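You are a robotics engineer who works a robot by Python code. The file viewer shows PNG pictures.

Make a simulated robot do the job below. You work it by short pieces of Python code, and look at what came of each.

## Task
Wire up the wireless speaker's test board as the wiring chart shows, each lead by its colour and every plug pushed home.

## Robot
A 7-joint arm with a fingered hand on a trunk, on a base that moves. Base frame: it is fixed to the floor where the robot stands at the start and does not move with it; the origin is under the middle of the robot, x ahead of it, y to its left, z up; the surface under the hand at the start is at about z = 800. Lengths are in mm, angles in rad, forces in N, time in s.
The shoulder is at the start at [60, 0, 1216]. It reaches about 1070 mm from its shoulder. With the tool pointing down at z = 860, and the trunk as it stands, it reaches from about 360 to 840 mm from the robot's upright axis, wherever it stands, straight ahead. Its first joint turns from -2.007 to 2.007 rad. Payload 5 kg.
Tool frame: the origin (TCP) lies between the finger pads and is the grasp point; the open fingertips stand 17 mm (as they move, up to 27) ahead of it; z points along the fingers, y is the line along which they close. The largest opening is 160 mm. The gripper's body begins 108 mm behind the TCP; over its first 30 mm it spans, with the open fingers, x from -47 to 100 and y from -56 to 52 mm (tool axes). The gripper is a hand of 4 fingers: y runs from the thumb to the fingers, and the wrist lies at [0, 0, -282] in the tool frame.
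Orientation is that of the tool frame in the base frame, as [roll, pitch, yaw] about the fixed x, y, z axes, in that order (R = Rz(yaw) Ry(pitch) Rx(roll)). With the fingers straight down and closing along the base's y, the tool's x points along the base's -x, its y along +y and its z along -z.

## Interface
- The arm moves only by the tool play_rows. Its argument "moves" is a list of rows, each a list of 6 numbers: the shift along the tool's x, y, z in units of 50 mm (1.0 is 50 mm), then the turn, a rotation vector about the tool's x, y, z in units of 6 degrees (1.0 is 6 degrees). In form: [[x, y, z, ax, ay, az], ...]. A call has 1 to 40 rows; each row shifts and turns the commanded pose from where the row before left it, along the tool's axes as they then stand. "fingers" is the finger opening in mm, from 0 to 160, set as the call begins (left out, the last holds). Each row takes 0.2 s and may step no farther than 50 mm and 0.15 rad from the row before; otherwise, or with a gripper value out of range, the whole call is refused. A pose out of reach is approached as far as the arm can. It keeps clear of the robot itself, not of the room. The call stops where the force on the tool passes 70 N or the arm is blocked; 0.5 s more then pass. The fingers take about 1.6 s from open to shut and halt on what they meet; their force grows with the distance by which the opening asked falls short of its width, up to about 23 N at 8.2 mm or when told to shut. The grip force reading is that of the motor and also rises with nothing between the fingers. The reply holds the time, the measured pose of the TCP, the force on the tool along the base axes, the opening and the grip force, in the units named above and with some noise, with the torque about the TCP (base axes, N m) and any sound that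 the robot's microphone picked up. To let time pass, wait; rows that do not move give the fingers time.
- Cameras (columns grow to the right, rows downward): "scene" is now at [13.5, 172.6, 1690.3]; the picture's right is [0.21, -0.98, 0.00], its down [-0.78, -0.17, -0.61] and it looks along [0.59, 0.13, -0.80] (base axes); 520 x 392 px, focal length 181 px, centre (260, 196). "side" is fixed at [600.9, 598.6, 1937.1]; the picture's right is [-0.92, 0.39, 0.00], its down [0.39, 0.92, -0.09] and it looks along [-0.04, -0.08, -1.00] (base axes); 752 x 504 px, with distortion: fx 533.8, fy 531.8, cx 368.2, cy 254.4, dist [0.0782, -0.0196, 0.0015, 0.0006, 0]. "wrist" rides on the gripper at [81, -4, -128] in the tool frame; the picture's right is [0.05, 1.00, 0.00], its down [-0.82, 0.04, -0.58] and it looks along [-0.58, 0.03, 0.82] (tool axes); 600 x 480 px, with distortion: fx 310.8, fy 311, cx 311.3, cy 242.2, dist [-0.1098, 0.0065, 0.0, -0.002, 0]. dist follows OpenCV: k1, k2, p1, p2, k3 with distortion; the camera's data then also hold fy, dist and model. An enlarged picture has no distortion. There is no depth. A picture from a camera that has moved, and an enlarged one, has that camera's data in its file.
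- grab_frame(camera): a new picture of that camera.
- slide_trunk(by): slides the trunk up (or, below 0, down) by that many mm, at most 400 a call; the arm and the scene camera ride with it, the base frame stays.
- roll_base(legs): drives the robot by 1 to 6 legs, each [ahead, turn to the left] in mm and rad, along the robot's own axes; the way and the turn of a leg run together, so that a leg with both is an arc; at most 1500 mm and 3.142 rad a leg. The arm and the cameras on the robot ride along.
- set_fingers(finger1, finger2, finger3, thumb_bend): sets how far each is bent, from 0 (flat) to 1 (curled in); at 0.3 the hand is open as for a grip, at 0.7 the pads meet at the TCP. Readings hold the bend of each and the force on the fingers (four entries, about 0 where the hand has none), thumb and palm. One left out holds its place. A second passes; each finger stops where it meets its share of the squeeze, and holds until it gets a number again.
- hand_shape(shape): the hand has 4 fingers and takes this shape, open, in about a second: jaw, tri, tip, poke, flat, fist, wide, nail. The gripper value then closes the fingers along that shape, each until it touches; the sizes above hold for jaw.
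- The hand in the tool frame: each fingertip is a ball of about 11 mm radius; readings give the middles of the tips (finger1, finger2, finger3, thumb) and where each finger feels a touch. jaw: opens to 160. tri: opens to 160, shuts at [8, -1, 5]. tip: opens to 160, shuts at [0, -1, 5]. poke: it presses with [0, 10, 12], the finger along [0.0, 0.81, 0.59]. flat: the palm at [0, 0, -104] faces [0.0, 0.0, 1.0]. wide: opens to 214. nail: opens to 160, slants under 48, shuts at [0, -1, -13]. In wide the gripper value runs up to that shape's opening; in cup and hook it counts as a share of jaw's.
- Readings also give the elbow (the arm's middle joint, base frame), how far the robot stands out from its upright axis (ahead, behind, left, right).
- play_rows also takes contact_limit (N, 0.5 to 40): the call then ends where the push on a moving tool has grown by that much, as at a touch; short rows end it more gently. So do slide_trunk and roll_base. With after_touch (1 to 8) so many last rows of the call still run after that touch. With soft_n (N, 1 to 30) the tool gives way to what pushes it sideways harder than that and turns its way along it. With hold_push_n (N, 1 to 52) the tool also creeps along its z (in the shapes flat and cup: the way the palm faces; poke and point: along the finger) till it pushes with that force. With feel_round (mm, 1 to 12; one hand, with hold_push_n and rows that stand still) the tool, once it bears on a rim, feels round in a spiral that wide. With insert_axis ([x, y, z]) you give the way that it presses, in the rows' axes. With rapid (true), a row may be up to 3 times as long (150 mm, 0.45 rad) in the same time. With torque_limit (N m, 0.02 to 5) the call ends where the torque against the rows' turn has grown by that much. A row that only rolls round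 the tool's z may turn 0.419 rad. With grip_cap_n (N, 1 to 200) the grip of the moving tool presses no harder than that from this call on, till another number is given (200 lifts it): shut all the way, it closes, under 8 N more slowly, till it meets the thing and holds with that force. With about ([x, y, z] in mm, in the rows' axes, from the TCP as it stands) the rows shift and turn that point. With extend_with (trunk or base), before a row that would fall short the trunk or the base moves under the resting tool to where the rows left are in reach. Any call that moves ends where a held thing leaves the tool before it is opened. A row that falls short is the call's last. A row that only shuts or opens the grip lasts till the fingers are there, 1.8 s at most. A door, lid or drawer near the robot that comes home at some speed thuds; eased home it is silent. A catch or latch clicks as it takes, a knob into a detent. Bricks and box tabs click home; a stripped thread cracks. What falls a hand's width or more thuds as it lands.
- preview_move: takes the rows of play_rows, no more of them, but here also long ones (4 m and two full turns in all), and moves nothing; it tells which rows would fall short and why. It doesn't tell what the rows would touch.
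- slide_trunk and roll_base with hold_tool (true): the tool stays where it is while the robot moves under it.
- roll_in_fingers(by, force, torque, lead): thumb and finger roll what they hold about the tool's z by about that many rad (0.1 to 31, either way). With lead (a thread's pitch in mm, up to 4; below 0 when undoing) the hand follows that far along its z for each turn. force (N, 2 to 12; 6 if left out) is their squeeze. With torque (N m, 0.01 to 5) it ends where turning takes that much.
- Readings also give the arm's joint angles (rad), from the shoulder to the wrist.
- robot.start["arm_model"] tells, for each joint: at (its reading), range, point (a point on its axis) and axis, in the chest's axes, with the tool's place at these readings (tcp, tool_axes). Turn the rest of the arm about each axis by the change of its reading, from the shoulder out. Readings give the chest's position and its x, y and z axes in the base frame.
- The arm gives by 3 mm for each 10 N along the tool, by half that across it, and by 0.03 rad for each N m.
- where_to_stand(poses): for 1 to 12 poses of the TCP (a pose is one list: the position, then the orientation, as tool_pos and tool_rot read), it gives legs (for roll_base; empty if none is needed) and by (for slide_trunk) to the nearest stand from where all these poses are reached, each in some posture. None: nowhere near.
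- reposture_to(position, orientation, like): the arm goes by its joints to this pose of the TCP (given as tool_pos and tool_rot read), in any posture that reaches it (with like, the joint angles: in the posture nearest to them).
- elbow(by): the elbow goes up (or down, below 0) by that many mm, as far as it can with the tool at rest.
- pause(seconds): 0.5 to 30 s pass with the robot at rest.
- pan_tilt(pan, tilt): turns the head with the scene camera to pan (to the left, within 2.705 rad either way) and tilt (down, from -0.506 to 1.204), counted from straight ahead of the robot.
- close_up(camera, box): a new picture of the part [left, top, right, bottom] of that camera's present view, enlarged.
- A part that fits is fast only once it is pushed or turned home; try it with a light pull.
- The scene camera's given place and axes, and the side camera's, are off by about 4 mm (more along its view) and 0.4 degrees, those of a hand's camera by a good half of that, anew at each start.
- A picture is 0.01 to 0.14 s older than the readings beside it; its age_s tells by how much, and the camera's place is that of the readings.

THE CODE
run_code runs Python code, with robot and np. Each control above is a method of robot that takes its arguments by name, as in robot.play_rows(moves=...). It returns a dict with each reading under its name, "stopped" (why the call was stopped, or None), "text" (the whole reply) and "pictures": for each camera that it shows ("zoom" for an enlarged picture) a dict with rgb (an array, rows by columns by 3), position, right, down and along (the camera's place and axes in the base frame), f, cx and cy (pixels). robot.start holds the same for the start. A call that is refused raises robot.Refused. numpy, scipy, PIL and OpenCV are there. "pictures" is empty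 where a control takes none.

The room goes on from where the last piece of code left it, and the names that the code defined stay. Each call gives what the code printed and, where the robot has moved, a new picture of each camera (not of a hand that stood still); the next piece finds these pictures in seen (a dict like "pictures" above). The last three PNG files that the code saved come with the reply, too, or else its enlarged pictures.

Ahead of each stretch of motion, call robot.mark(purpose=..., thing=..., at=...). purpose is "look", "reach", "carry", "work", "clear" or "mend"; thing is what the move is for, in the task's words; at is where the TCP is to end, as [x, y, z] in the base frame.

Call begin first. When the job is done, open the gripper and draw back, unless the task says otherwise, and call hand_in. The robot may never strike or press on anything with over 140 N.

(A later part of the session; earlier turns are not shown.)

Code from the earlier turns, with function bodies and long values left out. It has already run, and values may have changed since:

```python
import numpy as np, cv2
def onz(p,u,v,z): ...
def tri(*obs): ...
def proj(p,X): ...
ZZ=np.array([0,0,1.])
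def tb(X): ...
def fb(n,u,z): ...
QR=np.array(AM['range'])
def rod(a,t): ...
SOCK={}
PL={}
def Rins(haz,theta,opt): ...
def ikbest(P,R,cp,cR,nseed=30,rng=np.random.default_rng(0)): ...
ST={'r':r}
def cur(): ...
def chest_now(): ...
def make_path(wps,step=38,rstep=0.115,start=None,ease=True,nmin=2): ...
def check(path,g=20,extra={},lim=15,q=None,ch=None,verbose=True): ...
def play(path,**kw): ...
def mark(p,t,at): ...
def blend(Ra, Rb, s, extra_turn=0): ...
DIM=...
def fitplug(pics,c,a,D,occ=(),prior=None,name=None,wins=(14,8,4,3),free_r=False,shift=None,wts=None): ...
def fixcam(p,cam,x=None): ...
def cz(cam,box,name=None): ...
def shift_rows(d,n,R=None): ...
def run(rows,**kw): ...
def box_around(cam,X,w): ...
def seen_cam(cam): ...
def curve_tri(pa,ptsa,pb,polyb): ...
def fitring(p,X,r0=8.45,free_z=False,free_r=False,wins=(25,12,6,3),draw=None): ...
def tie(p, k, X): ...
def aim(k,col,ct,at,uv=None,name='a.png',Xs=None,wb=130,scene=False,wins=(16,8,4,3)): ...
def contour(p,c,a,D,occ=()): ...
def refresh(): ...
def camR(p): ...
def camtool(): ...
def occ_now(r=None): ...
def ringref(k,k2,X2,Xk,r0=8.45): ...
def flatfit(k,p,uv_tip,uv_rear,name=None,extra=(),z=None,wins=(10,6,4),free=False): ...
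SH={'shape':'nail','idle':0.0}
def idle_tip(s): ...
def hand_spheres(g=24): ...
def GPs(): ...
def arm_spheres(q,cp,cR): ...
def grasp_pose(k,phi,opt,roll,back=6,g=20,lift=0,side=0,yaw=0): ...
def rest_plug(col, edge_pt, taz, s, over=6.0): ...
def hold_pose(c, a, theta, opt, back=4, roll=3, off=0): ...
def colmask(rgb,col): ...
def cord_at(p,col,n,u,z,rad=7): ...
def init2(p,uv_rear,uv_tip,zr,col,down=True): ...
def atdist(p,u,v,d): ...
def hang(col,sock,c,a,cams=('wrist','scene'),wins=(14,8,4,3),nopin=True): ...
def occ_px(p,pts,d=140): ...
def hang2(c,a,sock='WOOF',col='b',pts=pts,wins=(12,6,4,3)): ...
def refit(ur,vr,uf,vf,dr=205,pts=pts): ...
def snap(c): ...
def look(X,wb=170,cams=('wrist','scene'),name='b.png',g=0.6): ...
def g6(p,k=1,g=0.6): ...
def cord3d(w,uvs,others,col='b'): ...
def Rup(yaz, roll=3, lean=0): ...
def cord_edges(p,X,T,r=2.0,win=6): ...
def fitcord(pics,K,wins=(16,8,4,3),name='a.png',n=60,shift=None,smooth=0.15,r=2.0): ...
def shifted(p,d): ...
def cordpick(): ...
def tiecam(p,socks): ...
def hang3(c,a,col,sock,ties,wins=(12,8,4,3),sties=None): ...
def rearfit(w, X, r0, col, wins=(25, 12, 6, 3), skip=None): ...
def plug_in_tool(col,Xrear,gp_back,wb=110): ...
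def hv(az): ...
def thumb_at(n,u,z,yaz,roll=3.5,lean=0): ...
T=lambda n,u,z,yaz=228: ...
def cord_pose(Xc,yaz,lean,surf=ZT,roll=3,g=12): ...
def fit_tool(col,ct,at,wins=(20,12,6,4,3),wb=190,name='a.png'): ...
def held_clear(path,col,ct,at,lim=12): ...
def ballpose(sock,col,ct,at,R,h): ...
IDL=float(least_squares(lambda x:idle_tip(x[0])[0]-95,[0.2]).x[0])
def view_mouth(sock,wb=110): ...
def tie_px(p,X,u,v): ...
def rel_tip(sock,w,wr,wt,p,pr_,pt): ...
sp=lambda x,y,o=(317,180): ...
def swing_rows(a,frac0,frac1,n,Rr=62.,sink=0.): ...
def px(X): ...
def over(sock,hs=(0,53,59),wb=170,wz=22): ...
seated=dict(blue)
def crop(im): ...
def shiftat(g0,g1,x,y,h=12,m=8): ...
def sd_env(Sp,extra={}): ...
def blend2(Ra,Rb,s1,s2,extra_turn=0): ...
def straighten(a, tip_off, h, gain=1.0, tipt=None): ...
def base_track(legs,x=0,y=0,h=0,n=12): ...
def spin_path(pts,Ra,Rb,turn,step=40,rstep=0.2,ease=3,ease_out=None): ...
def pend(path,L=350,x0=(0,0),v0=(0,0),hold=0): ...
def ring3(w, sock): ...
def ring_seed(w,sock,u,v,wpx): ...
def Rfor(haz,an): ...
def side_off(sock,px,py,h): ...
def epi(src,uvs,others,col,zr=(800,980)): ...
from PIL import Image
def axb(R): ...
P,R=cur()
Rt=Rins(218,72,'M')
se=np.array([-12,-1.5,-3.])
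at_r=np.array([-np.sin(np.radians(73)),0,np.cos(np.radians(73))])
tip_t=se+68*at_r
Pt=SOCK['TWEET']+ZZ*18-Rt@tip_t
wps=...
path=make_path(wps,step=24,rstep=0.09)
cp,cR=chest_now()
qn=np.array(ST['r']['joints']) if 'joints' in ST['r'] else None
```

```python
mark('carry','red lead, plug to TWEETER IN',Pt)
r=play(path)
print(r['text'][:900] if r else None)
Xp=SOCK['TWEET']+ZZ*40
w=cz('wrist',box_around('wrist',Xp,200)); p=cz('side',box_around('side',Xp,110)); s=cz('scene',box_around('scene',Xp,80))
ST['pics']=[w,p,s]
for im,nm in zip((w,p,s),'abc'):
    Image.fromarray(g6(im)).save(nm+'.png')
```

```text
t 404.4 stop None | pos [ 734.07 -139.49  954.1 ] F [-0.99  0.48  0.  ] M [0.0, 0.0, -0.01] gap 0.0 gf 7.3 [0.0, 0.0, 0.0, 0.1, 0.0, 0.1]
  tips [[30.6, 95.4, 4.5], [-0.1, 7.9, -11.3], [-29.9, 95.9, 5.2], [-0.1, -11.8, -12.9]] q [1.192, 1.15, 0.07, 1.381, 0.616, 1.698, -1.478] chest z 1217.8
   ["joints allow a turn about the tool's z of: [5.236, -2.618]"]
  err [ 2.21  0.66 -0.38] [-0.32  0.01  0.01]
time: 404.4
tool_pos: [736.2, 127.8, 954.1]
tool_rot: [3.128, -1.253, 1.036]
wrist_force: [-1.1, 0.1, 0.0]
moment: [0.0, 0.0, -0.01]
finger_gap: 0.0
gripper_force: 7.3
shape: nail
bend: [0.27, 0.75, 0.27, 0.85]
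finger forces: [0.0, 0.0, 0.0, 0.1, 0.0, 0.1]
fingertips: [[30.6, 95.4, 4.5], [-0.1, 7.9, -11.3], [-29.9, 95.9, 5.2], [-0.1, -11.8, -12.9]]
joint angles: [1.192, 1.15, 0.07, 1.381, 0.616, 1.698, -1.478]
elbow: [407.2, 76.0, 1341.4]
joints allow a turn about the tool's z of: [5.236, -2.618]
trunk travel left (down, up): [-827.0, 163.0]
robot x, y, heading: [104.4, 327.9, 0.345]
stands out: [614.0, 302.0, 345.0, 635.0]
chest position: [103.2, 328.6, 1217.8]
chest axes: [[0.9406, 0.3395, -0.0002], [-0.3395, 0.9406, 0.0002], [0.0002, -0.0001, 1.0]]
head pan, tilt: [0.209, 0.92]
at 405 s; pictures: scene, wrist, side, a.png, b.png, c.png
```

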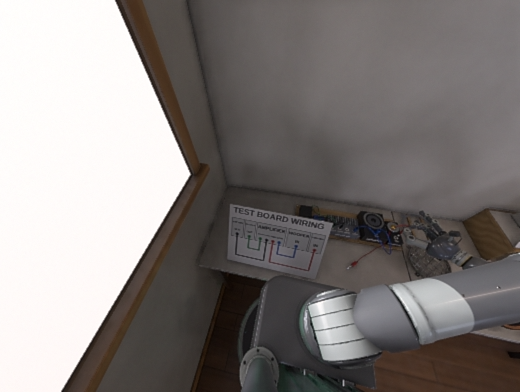

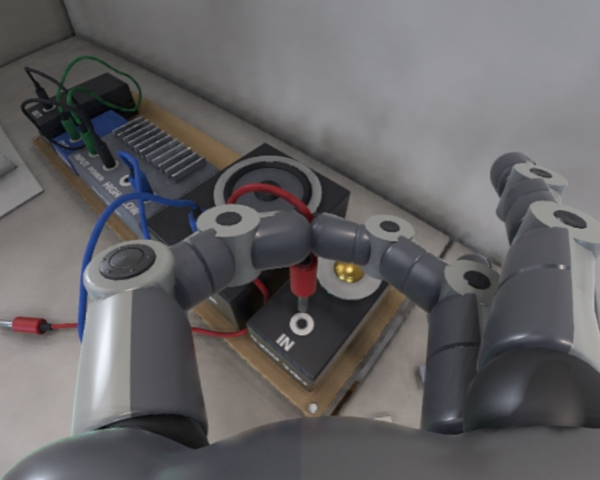

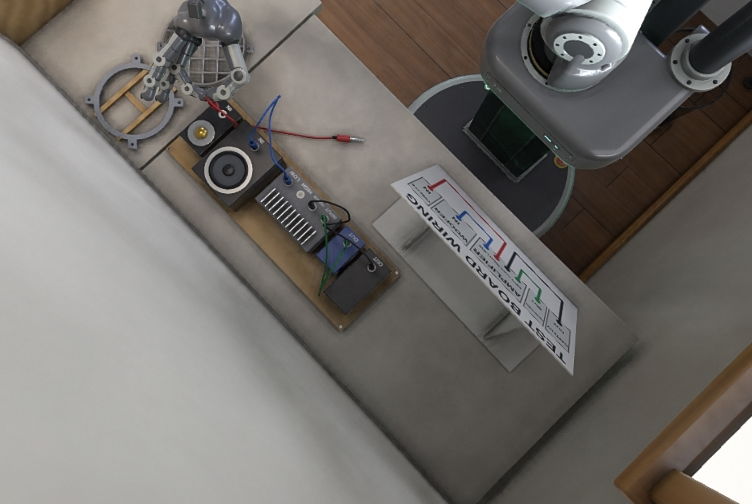

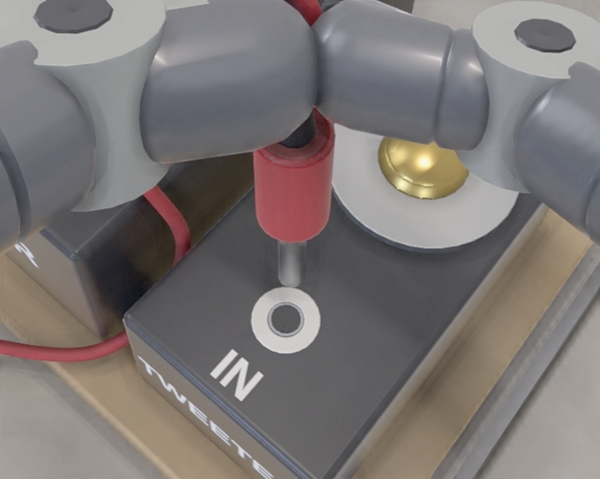

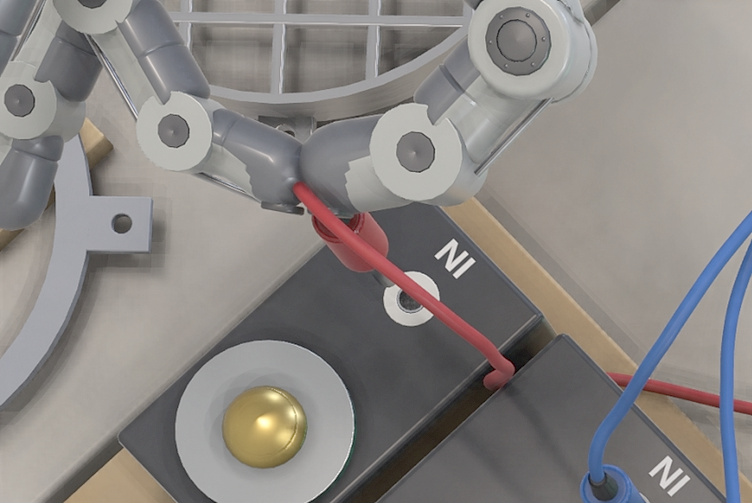

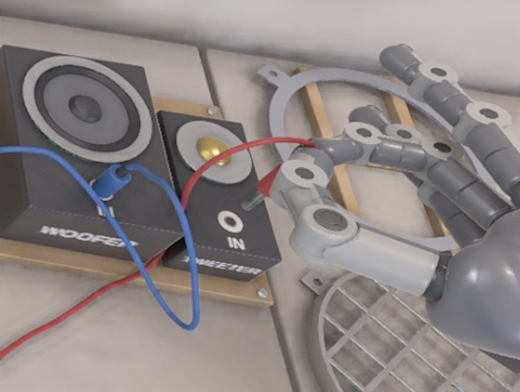

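```python
w,p,s=ST['pics']
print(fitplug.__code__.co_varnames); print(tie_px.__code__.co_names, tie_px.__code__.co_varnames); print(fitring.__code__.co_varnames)
o=ring_seed(w,'TWEET',286,319,69); print(o)
Xs=SOCK['TWEET']
print(proj(w,Xs),proj(p,Xs),proj(s,Xs))
ims=[]
for im,(cx_,cy_,h_) in zip((w,p,s),((290,240,130),(375,265,70),(255,195,45))):
    c_=g6(im)[cy_-h_:cy_+h_,cx_-h_:cx_+h_]
    ims.append(cv2.resize(c_,(650,650),interpolation=cv2.INTER_CUBIC))
Image.fromarray(np.hstack(ims)).save('a.png')
```

```text
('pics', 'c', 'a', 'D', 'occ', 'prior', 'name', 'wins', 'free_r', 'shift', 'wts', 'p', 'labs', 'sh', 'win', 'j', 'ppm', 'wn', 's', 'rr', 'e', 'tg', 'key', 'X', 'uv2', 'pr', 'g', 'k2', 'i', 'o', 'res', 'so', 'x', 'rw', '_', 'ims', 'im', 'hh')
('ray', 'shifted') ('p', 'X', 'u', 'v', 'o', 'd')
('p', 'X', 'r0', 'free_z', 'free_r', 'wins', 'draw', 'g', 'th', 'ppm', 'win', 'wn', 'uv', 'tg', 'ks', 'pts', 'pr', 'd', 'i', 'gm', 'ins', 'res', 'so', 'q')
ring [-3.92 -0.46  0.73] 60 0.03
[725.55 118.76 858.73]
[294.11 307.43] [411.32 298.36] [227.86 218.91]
at 405 s; pictures: a.png
```

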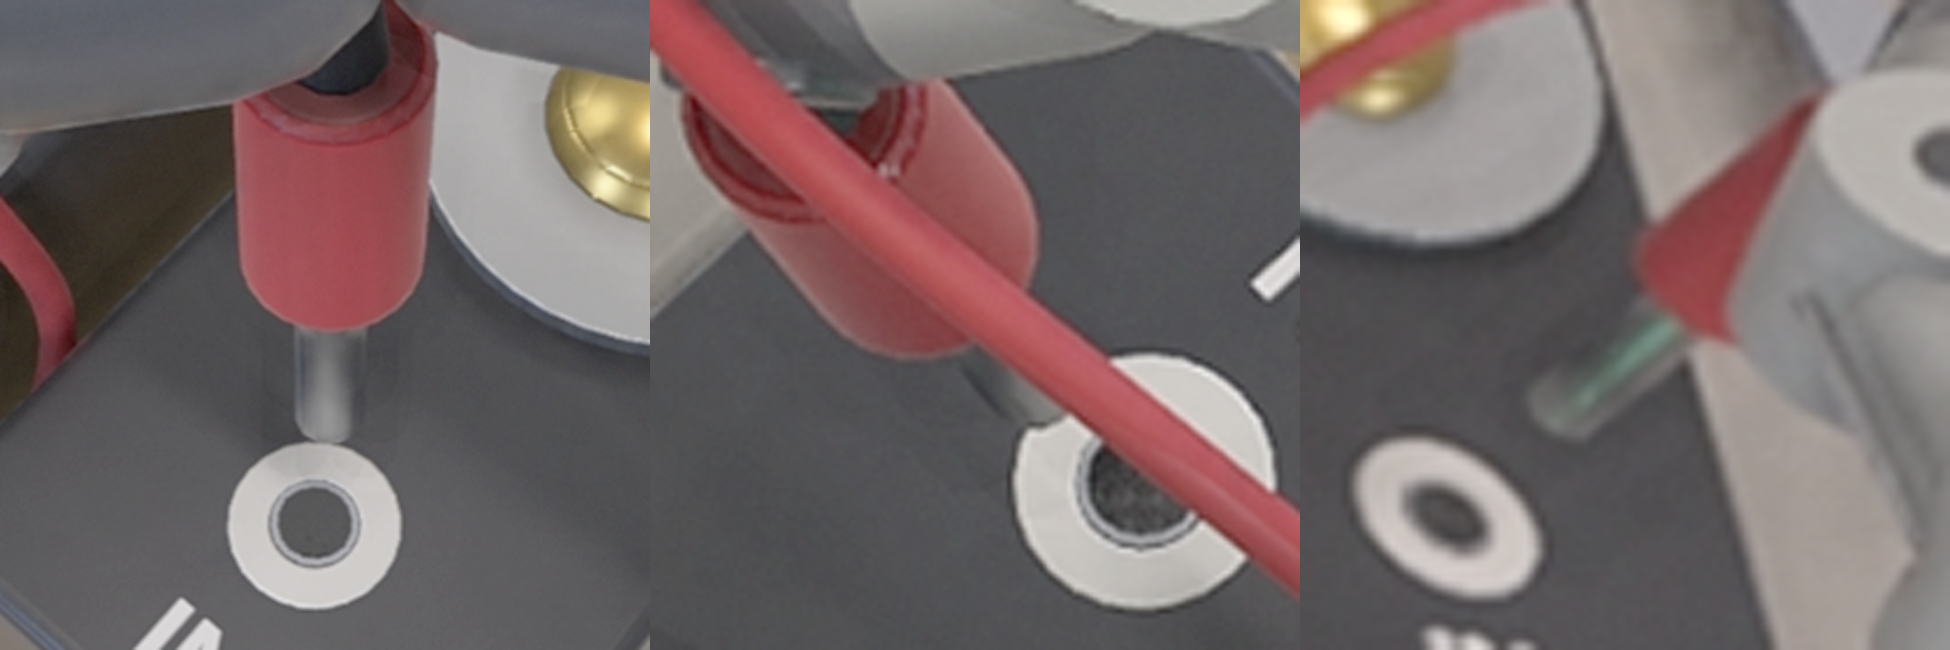

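```python
def cpx(o,sc,x,y): return (o[0]+(x+0.5)/sc-0.5,o[1]+(y+0.5)/sc-0.5)
W=lambda x,y:cpx((160,110),2.5,x,y); S_=lambda x,y:cpx((305,195),650/140,x-650,y); C_=lambda x,y:cpx((210,150),650/90,x-1300,y)
wt=tie_px(w,Xs,*W(315,525)); pt=tie_px(p,Xs,*S_(1145,481)); st=tie_px(s,Xs,*C_(1447,517))
print(proj(wt,Xs),proj(pt,Xs),proj(st,Xs))
tip=tri((wt,*W(329,418)),(pt,*S_(1035,380)),(st,*C_(1555,415)))
rear=tri((wt,*W(336,66)),(pt,*S_(806,110)))
print(tip,rear)
tip=tip[0] if isinstance(tip,tuple) else tip; rear=rear[0] if isinstance(rear,tuple) else rear
print(tb(tip-Xs),tb(rear-Xs),np.linalg.norm(tip-rear))
a=(tip-rear)/np.linalg.norm(tip-rear); c=tip-44*a
print(tb(a))
o=fitplug([wt,pt,st],c,a,DIM['r'],occ=occ_now(),name='a.png',wins=(10,6,4,3))
print(o)
```

```text
[285.7 319.7] [411.22 298.21] [229.92 221.15]
(array([730.43, 121.65, 879.38]), [0.12, 0.6, 0.53]) (array([730.42, 124.65, 934.72]), [0.02, 0.02])
[ 1.67  0.53 21.38] [ 2.71  3.33 76.72] 55.42326012884021
[-0.02 -0.05 -1.  ]
fit c [ 727.23 -140.99  922.52] a [-0.021, -0.051, -0.998] r 7.46 n 157 med res 0.24 shift 
(array([730.32, 123.99, 922.52]), array([-0.  , -0.05, -1.  ]))
at 405 s; pictures: a.png
```

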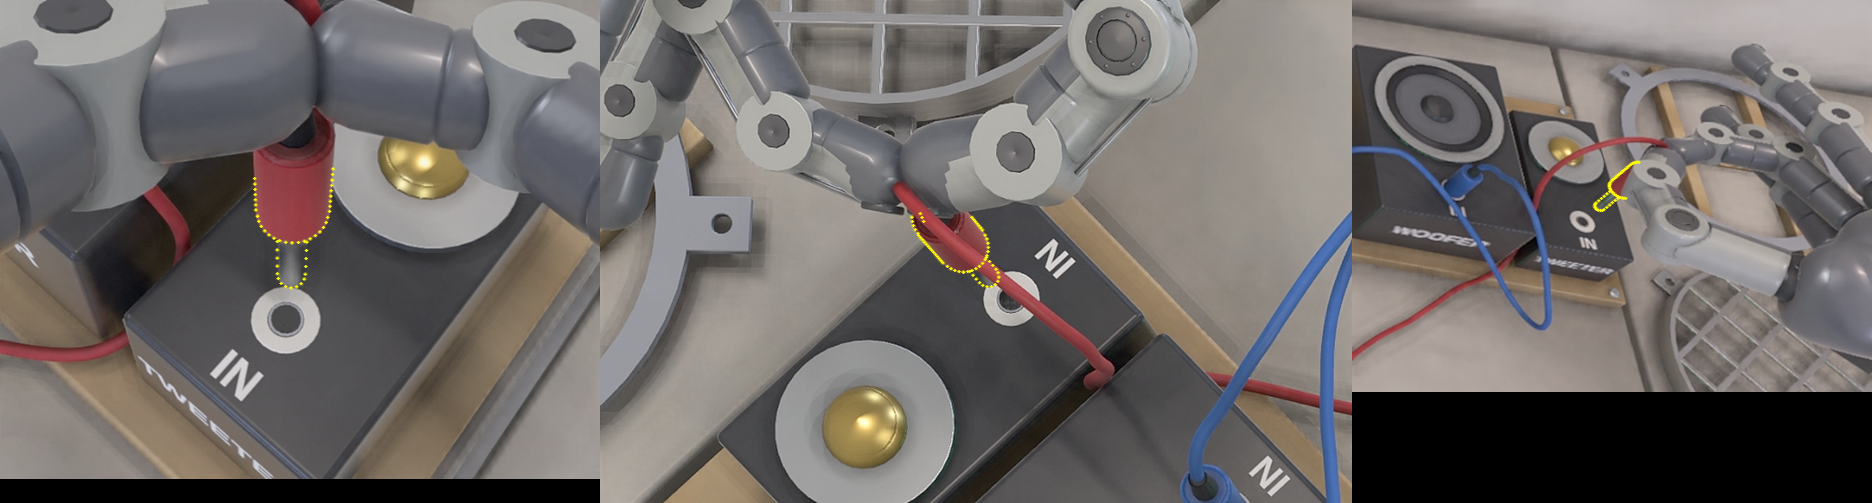

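```python
c,a=o
off=c+44*a-Xs; print(tb(off))
def align(a,off,h,tip_robot,gain=1.0):
    P,R=cur()
    ax=np.cross(a,-ZZ); an=np.arcsin(np.linalg.norm(ax)); Q=rod(ax/np.linalg.norm(ax),an*gain)
    tt=tip_robot-off+ZZ*h
    P1=tt-Q@(tip_robot-P)
    return P1,Q@R
Xw=Xs+fb(-3.92,-0.46,0.73)
P1,R1=align(a,off,4.0,Xw+off,0.9)
print(tb(P1),axb(R1))
path=make_path([(P1,R1)],step=6,rstep=0.03)
check(path,g=0,extra=seated,lim=20)
mark('carry','red lead, plug to TWEETER IN',P1)
r=play(path)
Xp=Xs+ZZ*30
w=cz('wrist',box_around('wrist',Xp,150)); p=cz('side',box_around('side',Xp,90)); s=cz('scene',box_around('scene',Xp,60))
ST['pics']=[w,p,s]
for im,nm in zip((w,p,s),'abc'):
    Image.fromarray(g6(im)).save(nm+'.png')
```

```text
[ 1.45  0.53 20.58]
[ 731.18 -143.44  937.84] [[ 0.23  0.15  0.96]
 [ 0.62 -0.79 -0.02]
 [ 0.75  0.6  -0.27]]
rows 5 q end [ 1.21  1.22  0.08  1.32  0.6   1.74 -1.49] 
 near: []
t 406.1 stop None | pos [ 728.92 -144.39  937.2 ] F [ 0.06 -0.13  0.8 ] M [0.0, 0.0, -0.01] gap 0.0 gf 7.5 [0.1, 0.0, 0.0, 0.0, 0.1, 0.0]
  tips [[30.6, 95.4, 4.5], [-0.1, 7.9, -11.3], [-29.9, 95.9, 5.2], [-0.1, -11.8, -12.9]] q [1.213, 1.218, 0.082, 1.325, 0.597, 1.74, -1.484] chest z 1217.7
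   ["joints allow a turn about the tool's z of: [5.236, -2.443]"]
  err [-2.26 -0.95 -0.64] [ 0.25  0.14 -0.24]
at 406 s; pictures: scene, wrist, side, a.png, b.png, c.png
```

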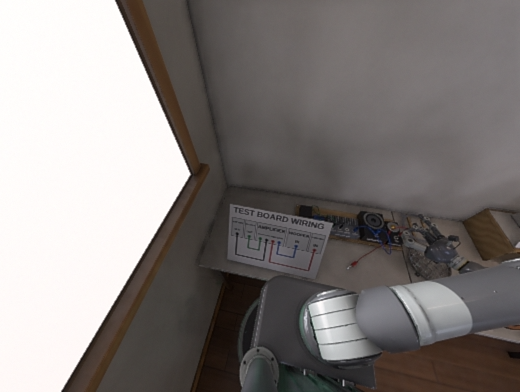

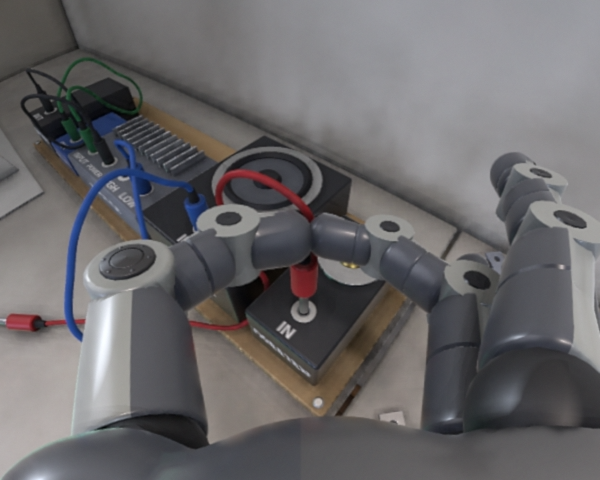

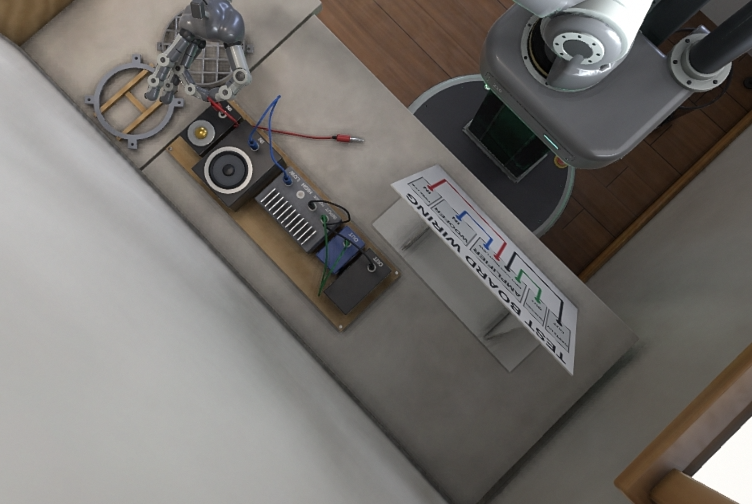

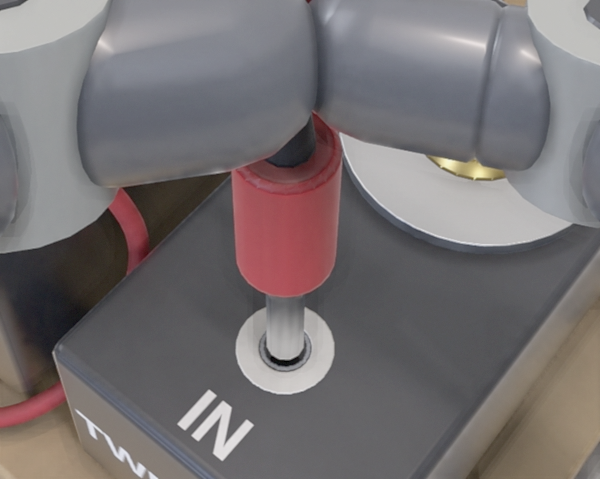

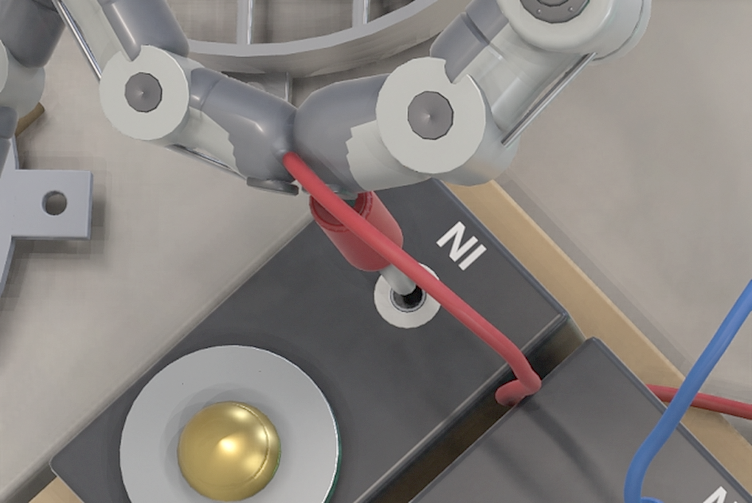

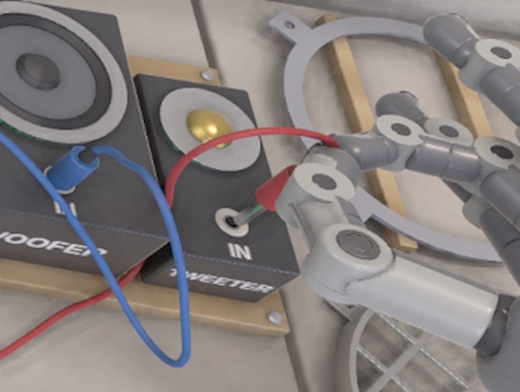

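```python
w,p,s=ST['pics']
wt=tie_px(w,Xs,285,349.5); pt=tie_px(p,Xs,407,295); st=tie_px(s,Xs,232,220)
for nm,cam in (('w',wt),('p',pt)):
    try:
        X_=fitring(cam,Xs,wins=(8,5,3)); X_=X_[0] if isinstance(X_,tuple) else X_
        print(nm,tb(X_-Xs),proj(cam,X_))
    except Exception as e: print(e)
o=fitplug([wt,pt,st],Xs+ZZ*47.5,-ZZ,DIM['r'],occ=occ_now(),name='a.png',wins=(10,6,4,3))
c,a=o; off=c+44*a-Xs; print(tb(off),tb(a))
```

```text
w [0.23 0.29 0.  ] [284.58 347.56]
p [-0.27  0.01  0.  ] [407.82 294.31]
fit c [ 723.53 -144.33  905.04] a [0.005, -0.003, -1.0] r 7.45 n 168 med res 0.46 shift 
[-1.08 -0.73  3.04] [ 0.01 -0.   -1.  ]
at 406 s; pictures: a.png
```

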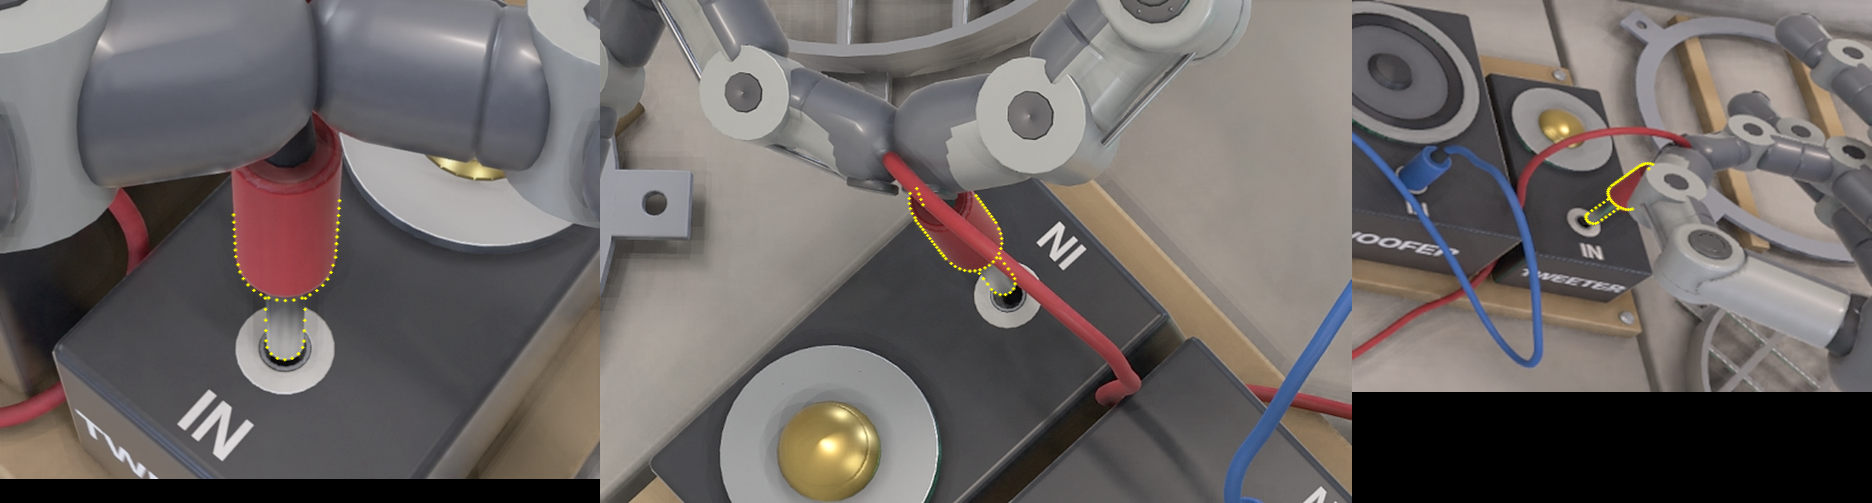

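```python
P,R=cur()
rows=shift_rows(fb(1.05,0.8,-1.0),1)+shift_rows(fb(0,0,-12),4)
print(rows)
mark('work','red lead, plug into TWEETER IN',P+fb(1,0.8,-13))
r=run(rows,contact_limit=2.5,grip_cap_n=22)
Xp=Xs+ZZ*30
w=cz('wrist',box_around('wrist',Xp,150)); p=cz('side',box_around('side',Xp,90)); s=cz('scene',box_around('scene',Xp,60))
ST['pics']=[w,p,s]
Image.fromarray(np.hstack([cv2.resize(g6(im),(int(im['rgb'].shape[1]*480/im['rgb'].shape[0]),480)) for im in (w,p,s)])).save('a.png')
```

```text
[[-0.012108507696810537, 0.0007187916989049225, 0.030819918556833747, 0.0, 0.0, 0.0], [-0.057748829070048455, 0.0014891408401953754, 0.016212809768710264, 0.0, 0.0, 0.0], [-0.057748829070048455, 0.0014891408401953754, 0.016212809768710264, 0.0, 0.0, 0.0], [-0.057748829070048455, 0.0014891408401953754, 0.016212809768710264, 0.0, 0.0, 0.0], [-0.057748829070048455, 0.0014891408401953754, 0.016212809768710264, 0.0, 0.0, 0.0]]
t 407.7 stop None | pos [ 730.5  -142.75  925.3 ] F [-0.63  0.02 -0.1 ] M [0.01, 0.01, 0.03] gap 0.0 gf 9.9 [0.0, 0.0, 0.0, 0.1, 0.0, 0.0]
  tips [[30.6, 95.4, 4.5], [-0.1, 7.9, -11.3], [-29.9, 95.9, 5.2], [-0.1, -11.8, -12.9]] q [1.211, 1.244, 0.084, 1.309, 0.6, 1.733, -1.489] chest z 1217.8
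   ["joints allow a turn about the tool's z of: [5.236, -2.443]"]
at 408 s; pictures: scene, wrist, side, a.png
```

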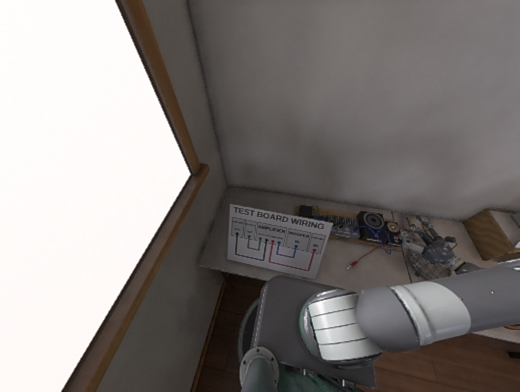

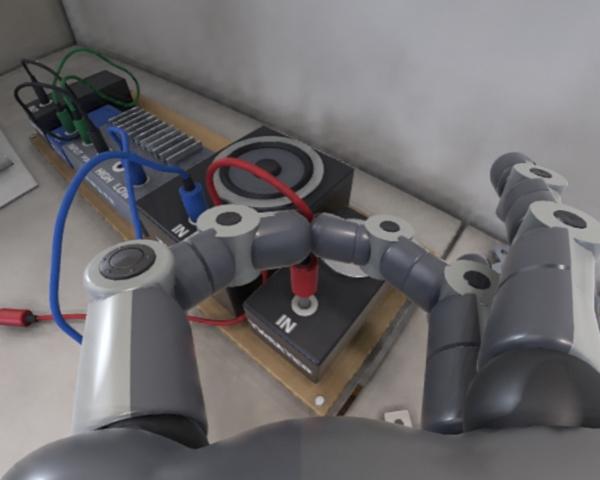

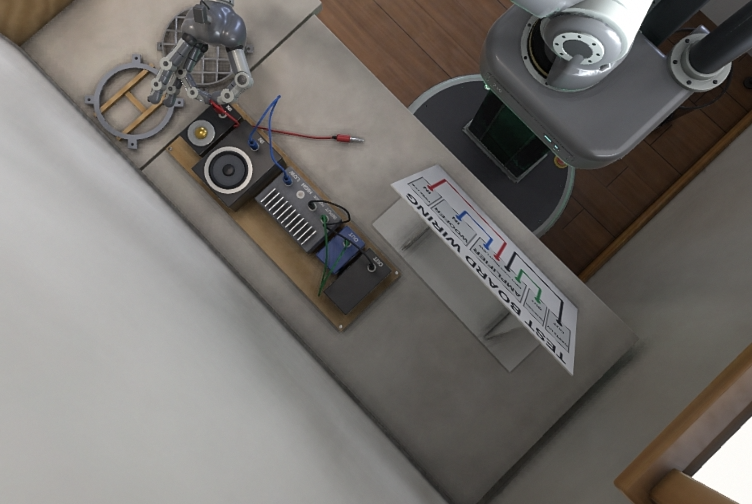

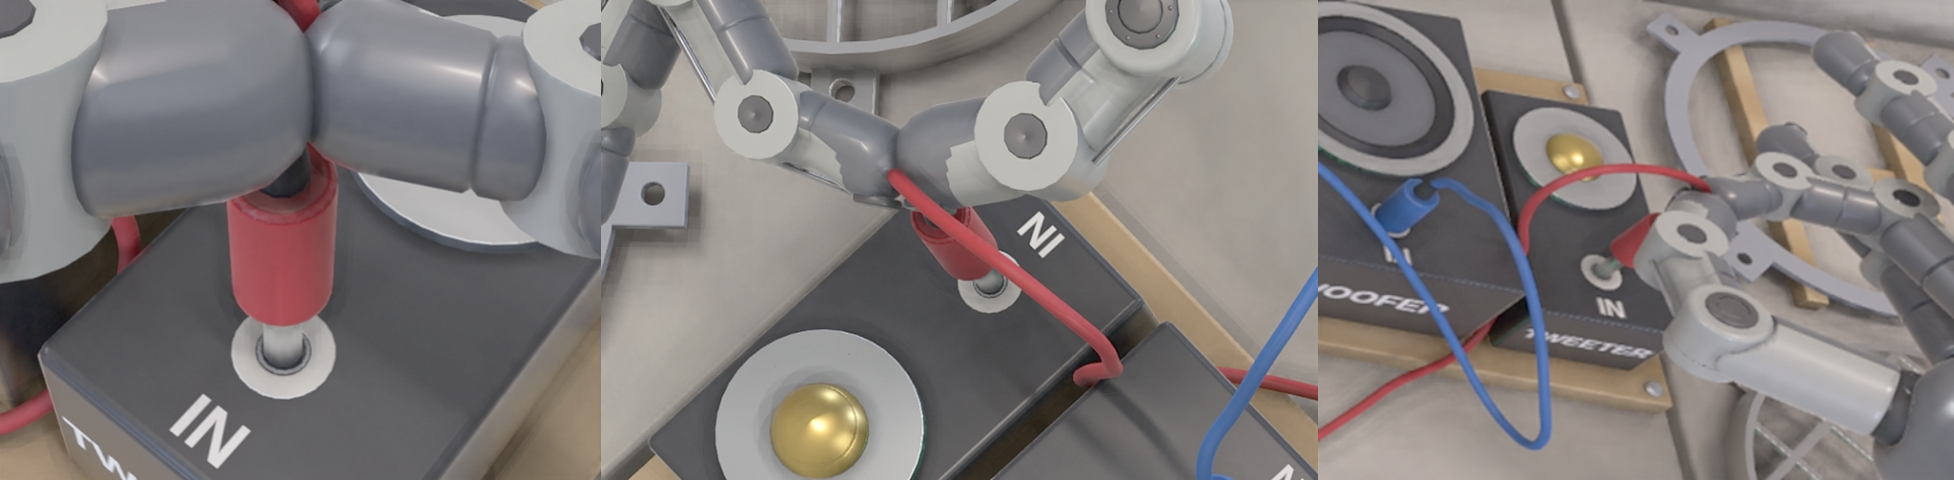

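```python
P,R=cur()
mark('work','red lead, push plug home in TWEETER IN',P+fb(0,0,-23))
r=run(shift_rows(fb(0,0,-29),10),contact_limit=18,grip_cap_n=22)
print([l for l in ST['r']['text'].split('\n') if 'heard' in l or 'stop' in l])
Xp=Xs+ZZ*20
w=cz('wrist',box_around('wrist',Xp,150)); p=cz('side',box_around('side',Xp,90)); s=cz('scene',box_around('scene',Xp,60))
ST['pics']=[w,p,s]
Image.fromarray(np.hstack([cv2.resize(g6(im),(int(im['rgb'].shape[1]*480/im['rgb'].shape[0]),480)) for im in (w,p,s)])).save('a.png')
```

```text
t 410.1 stop None | pos [ 732.72 -144.22  900.1 ] F [-0.27 -0.43 12.6 ] M [-0.04, 0.11, 0.01] gap 0.0 gf 22.3 [0.1, 0.1, 0.0, 0.1, 4.0, 0.1]
  tips [[30.6, 95.4, 4.5], [0.0, 6.9, -10.6], [-29.9, 95.9, 5.2], [0.1, -11.0, -13.5]] q [1.21, 1.307, 0.086, 1.253, 0.6, 1.726, -1.492] chest z 1217.8
   ['touch: [-, -, -, [-9.3, -6.4, -7.3]]', "joints allow a turn about the tool's z of: [5.236, -2.443]", 'heard: snap']
['heard: snap']
at 410 s; pictures: scene, wrist, side, a.png
```

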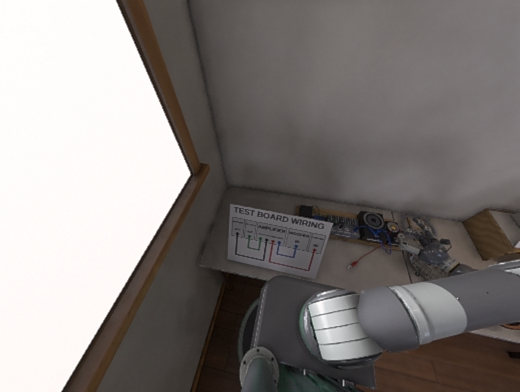

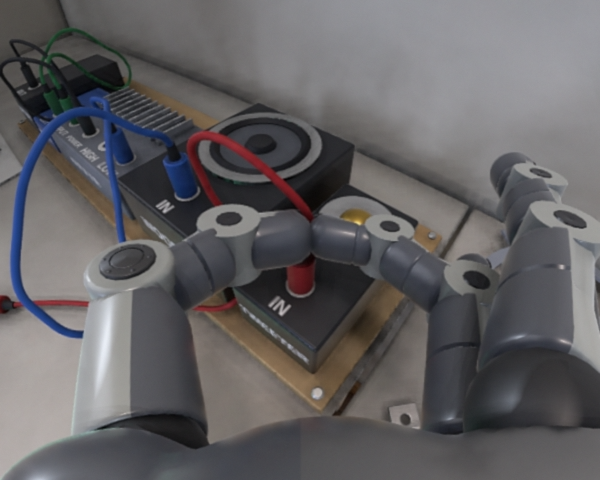

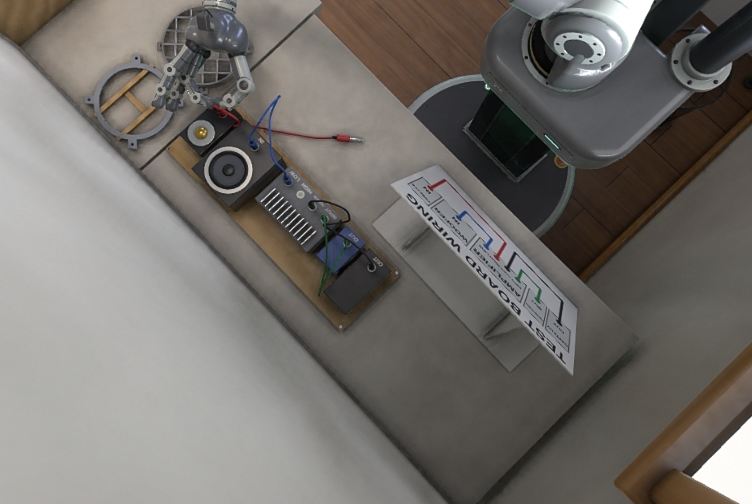

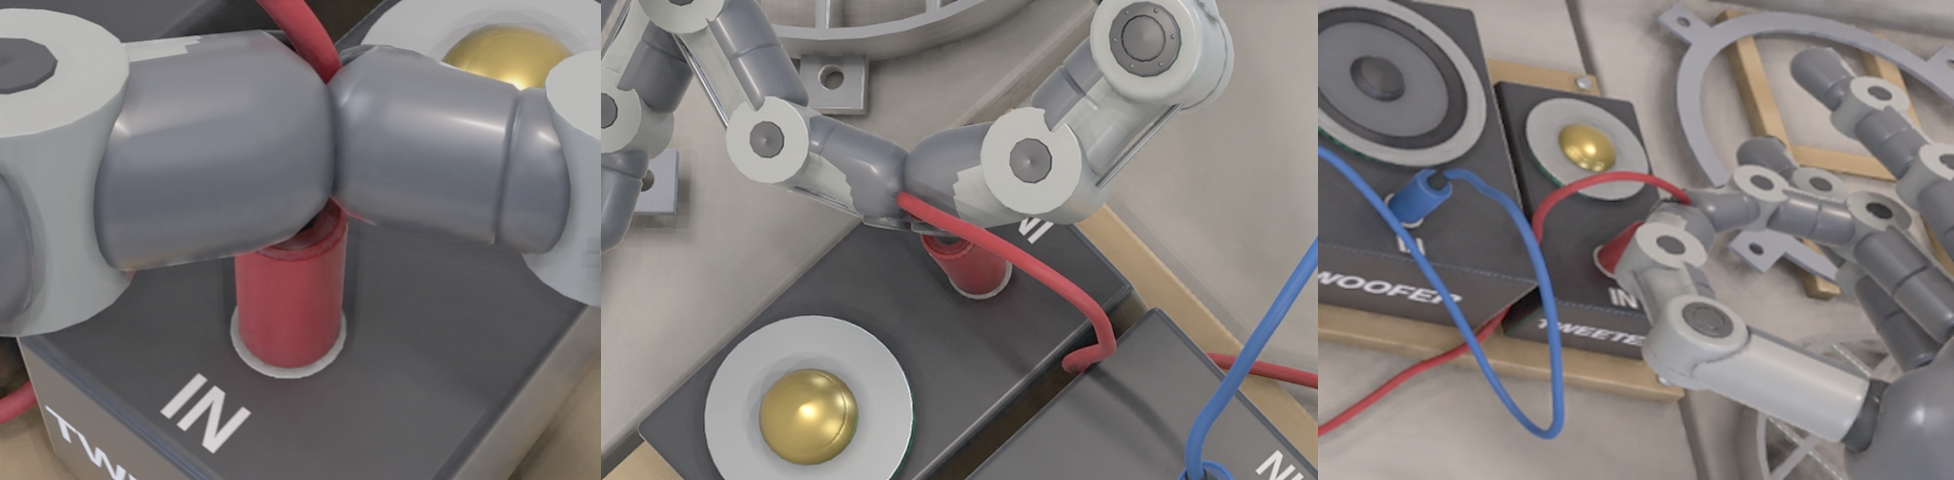

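```python
P,R=cur()
mark('work','red lead, light pull at TWEETER IN',P+fb(0,0,6))
r=run(shift_rows(fb(0,0,9.5),6),contact_limit=15.5)
Xp=Xs+ZZ*20
w=cz('wrist',box_around('wrist',Xp,150)); p=cz('side',box_around('side',Xp,90)); s=cz('scene',box_around('scene',Xp,60))
ST['pics']=[w,p,s]
Image.fromarray(np.hstack([cv2.resize(g6(im),(int(im['rgb'].shape[1]*480/im['rgb'].shape[0]),480)) for im in (w,p,s)])).save('a.png')
```

```text
t 411.8 stop None | pos [ 731.66 -143.93  904.7 ] F [-0.77 -1.2  -1.  ] M [0.02, -0.05, -0.01] gap 0.0 gf 12.1 [0.0, 0.1, 0.0, 0.0, 0.0, 0.1]
  tips [[29.7, 94.4, 5.0], [0.0, 6.9, -10.6], [-30.3, 94.4, 4.8], [0.4, -12.3, -13.4]] q [1.211, 1.292, 0.087, 1.271, 0.6, 1.724, -1.491] chest z 1218.0
   ["joints allow a turn about the tool's z of: [5.236, -2.443]"]
at 412 s; pictures: scene, wrist, side, a.png
```

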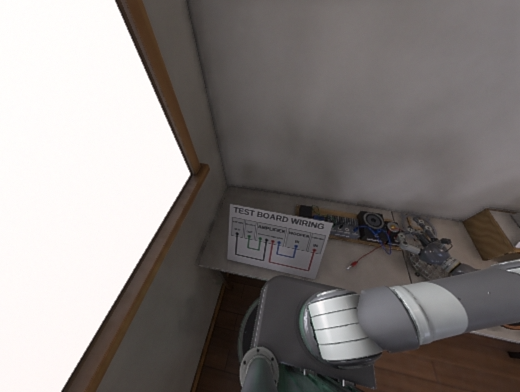

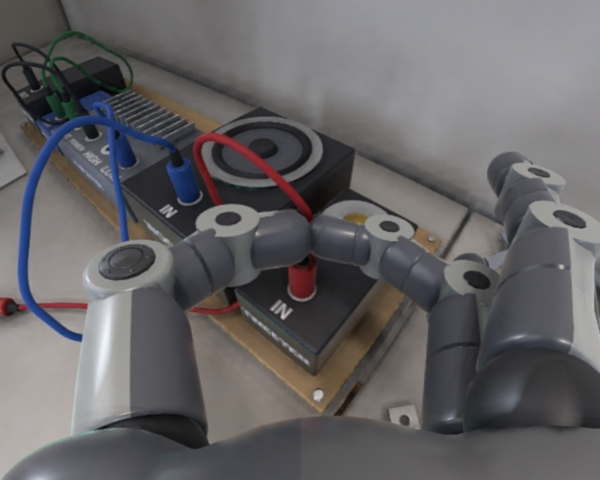

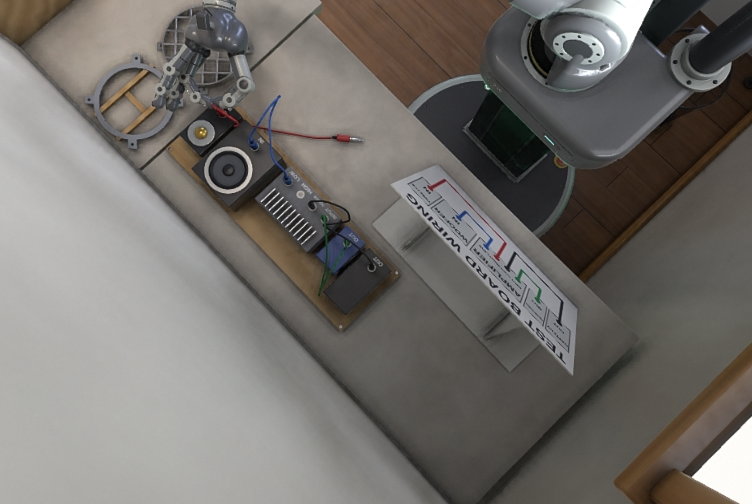

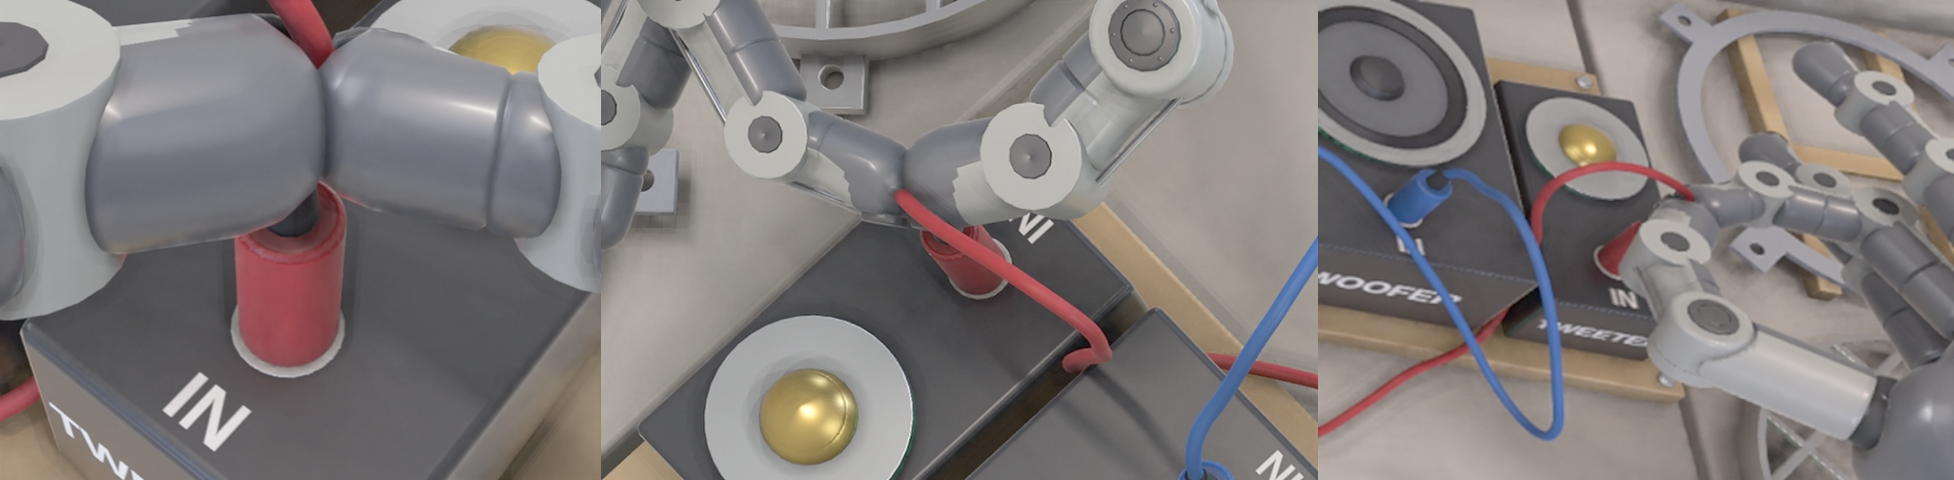

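```python
p0=seen_cam('side'); 
Xa=onz(fixcam(p0,'side'),343,137.5,806); print(tb(Xa))
p=cz('side',box_around('side',Xa+fb(30,-30,0),130)); s=cz('scene',box_around('scene',Xa+fb(30,-30,0),80))
ST['pics']=[None,p,s]
Image.fromarray(g6(p)).save('a.png'); Image.fromarray(cv2.resize(g6(s),None,fx=1.5,fy=1.5,interpolation=cv2.INTER_CUBIC)).save('b.png')
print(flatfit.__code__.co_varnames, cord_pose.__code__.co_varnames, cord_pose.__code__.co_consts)
```

```text
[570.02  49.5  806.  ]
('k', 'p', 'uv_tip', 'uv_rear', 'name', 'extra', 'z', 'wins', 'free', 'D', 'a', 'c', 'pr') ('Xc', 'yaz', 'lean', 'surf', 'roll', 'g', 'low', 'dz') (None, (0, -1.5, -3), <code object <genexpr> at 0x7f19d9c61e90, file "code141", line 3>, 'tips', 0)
at 412 s; pictures: a.png, b.png
```

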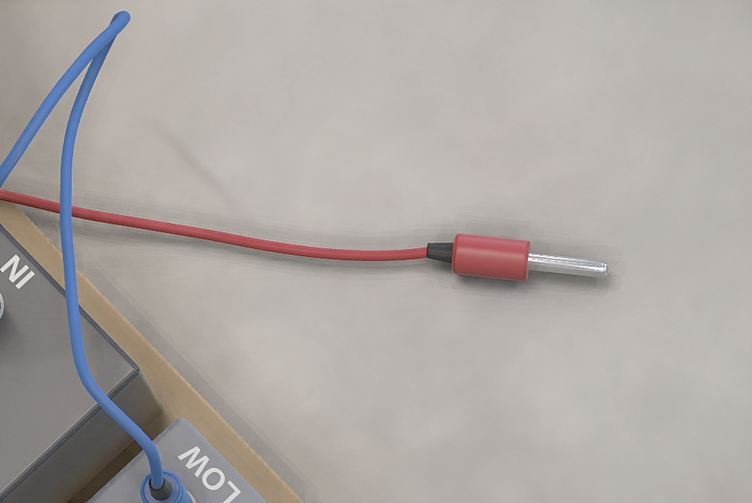

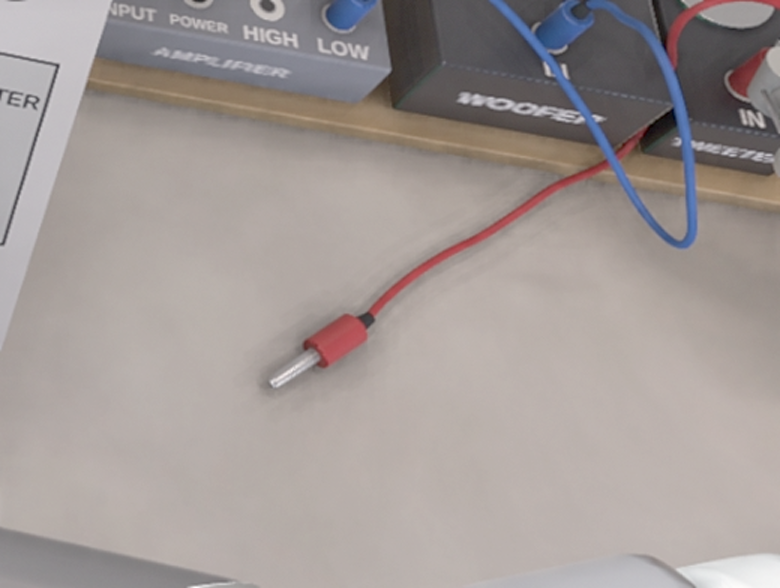

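```python
_,p,s=ST['pics']
print(PL.keys()); print(PL.get('r_a'))
o=flatfit('r_a',p,(608,269),(455,254),name='a.png')
print(o, PL['r_a'])
pts=[(427,252),(400,254),(375,255),(350,254.5),(325,253),(300,250),(275,246),(250,242),(200,233),(150,225),(100,217),(50,206),(5,196)]
for uv in pts:
    print(uv, tb(onz(p,*uv,802)))
spx=[(373,313),(385,298),(400,283),(420,268),(445,254),(475,240),(500,226),(530,205),(560,184),(600,168),(630,147)]
for x,y in spx:
    print(tb(onz(s,x/1.5,y/1.5,802)),end=' ')
```

```text
dict_keys(['g1', 'g2', 'b1', 'b2', 'r1', 'r2', 'k1', 'k2', 'cord', 'ra', 'rb', 'ra2'])
None
fit c [570.56  51.19 806.1 ] a [-0.635, 0.772, 0.0] r 7.45 n 80 med res 0.25 shift 
r_a az 129
None {'c': array([516.04, 248.73, 806.1 ]), 't': array([-0.87,  0.5 ,  0.  ])}
(427, 252) [585.88  32.21 802.  ]
(400, 254) [593.74  25.72 802.  ]
(375, 255) [600.78  19.48 802.  ]
(350, 254.5) [607.44  12.82 802.  ]
(325, 253) [613.82   5.87 802.  ]
(300, 250) [619.82  -1.49 802.  ]
(275, 246) [625.55  -9.14 802.  ]
(250, 242) [631.28 -16.79 802.  ]
(200, 233) [642.48 -32.39 802.  ]
(150, 225) [653.96 -47.7  802.  ]
(100, 217) [665.44 -63.03 802.  ]
(50, 206) [676.14 -79.22 802.  ]
(5, 196) [685.75 -93.83 802.  ]
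[590.38  27.13 802.  ] [599.33  20.3  802.  ] [608.66  11.92 802.  ] [618.59   0.96 802.  ] [628.59 -12.53 802.  ] [639.19 -28.67 802.  ] [649.39 -42.45 802.  ] [664.11 -59.54 802.  ] [679.04 -76.9  802.  ] [692.35 -99.13 802.  ] [ 707.7  -117.01  802.  ]
at 412 s; pictures: a.png
```

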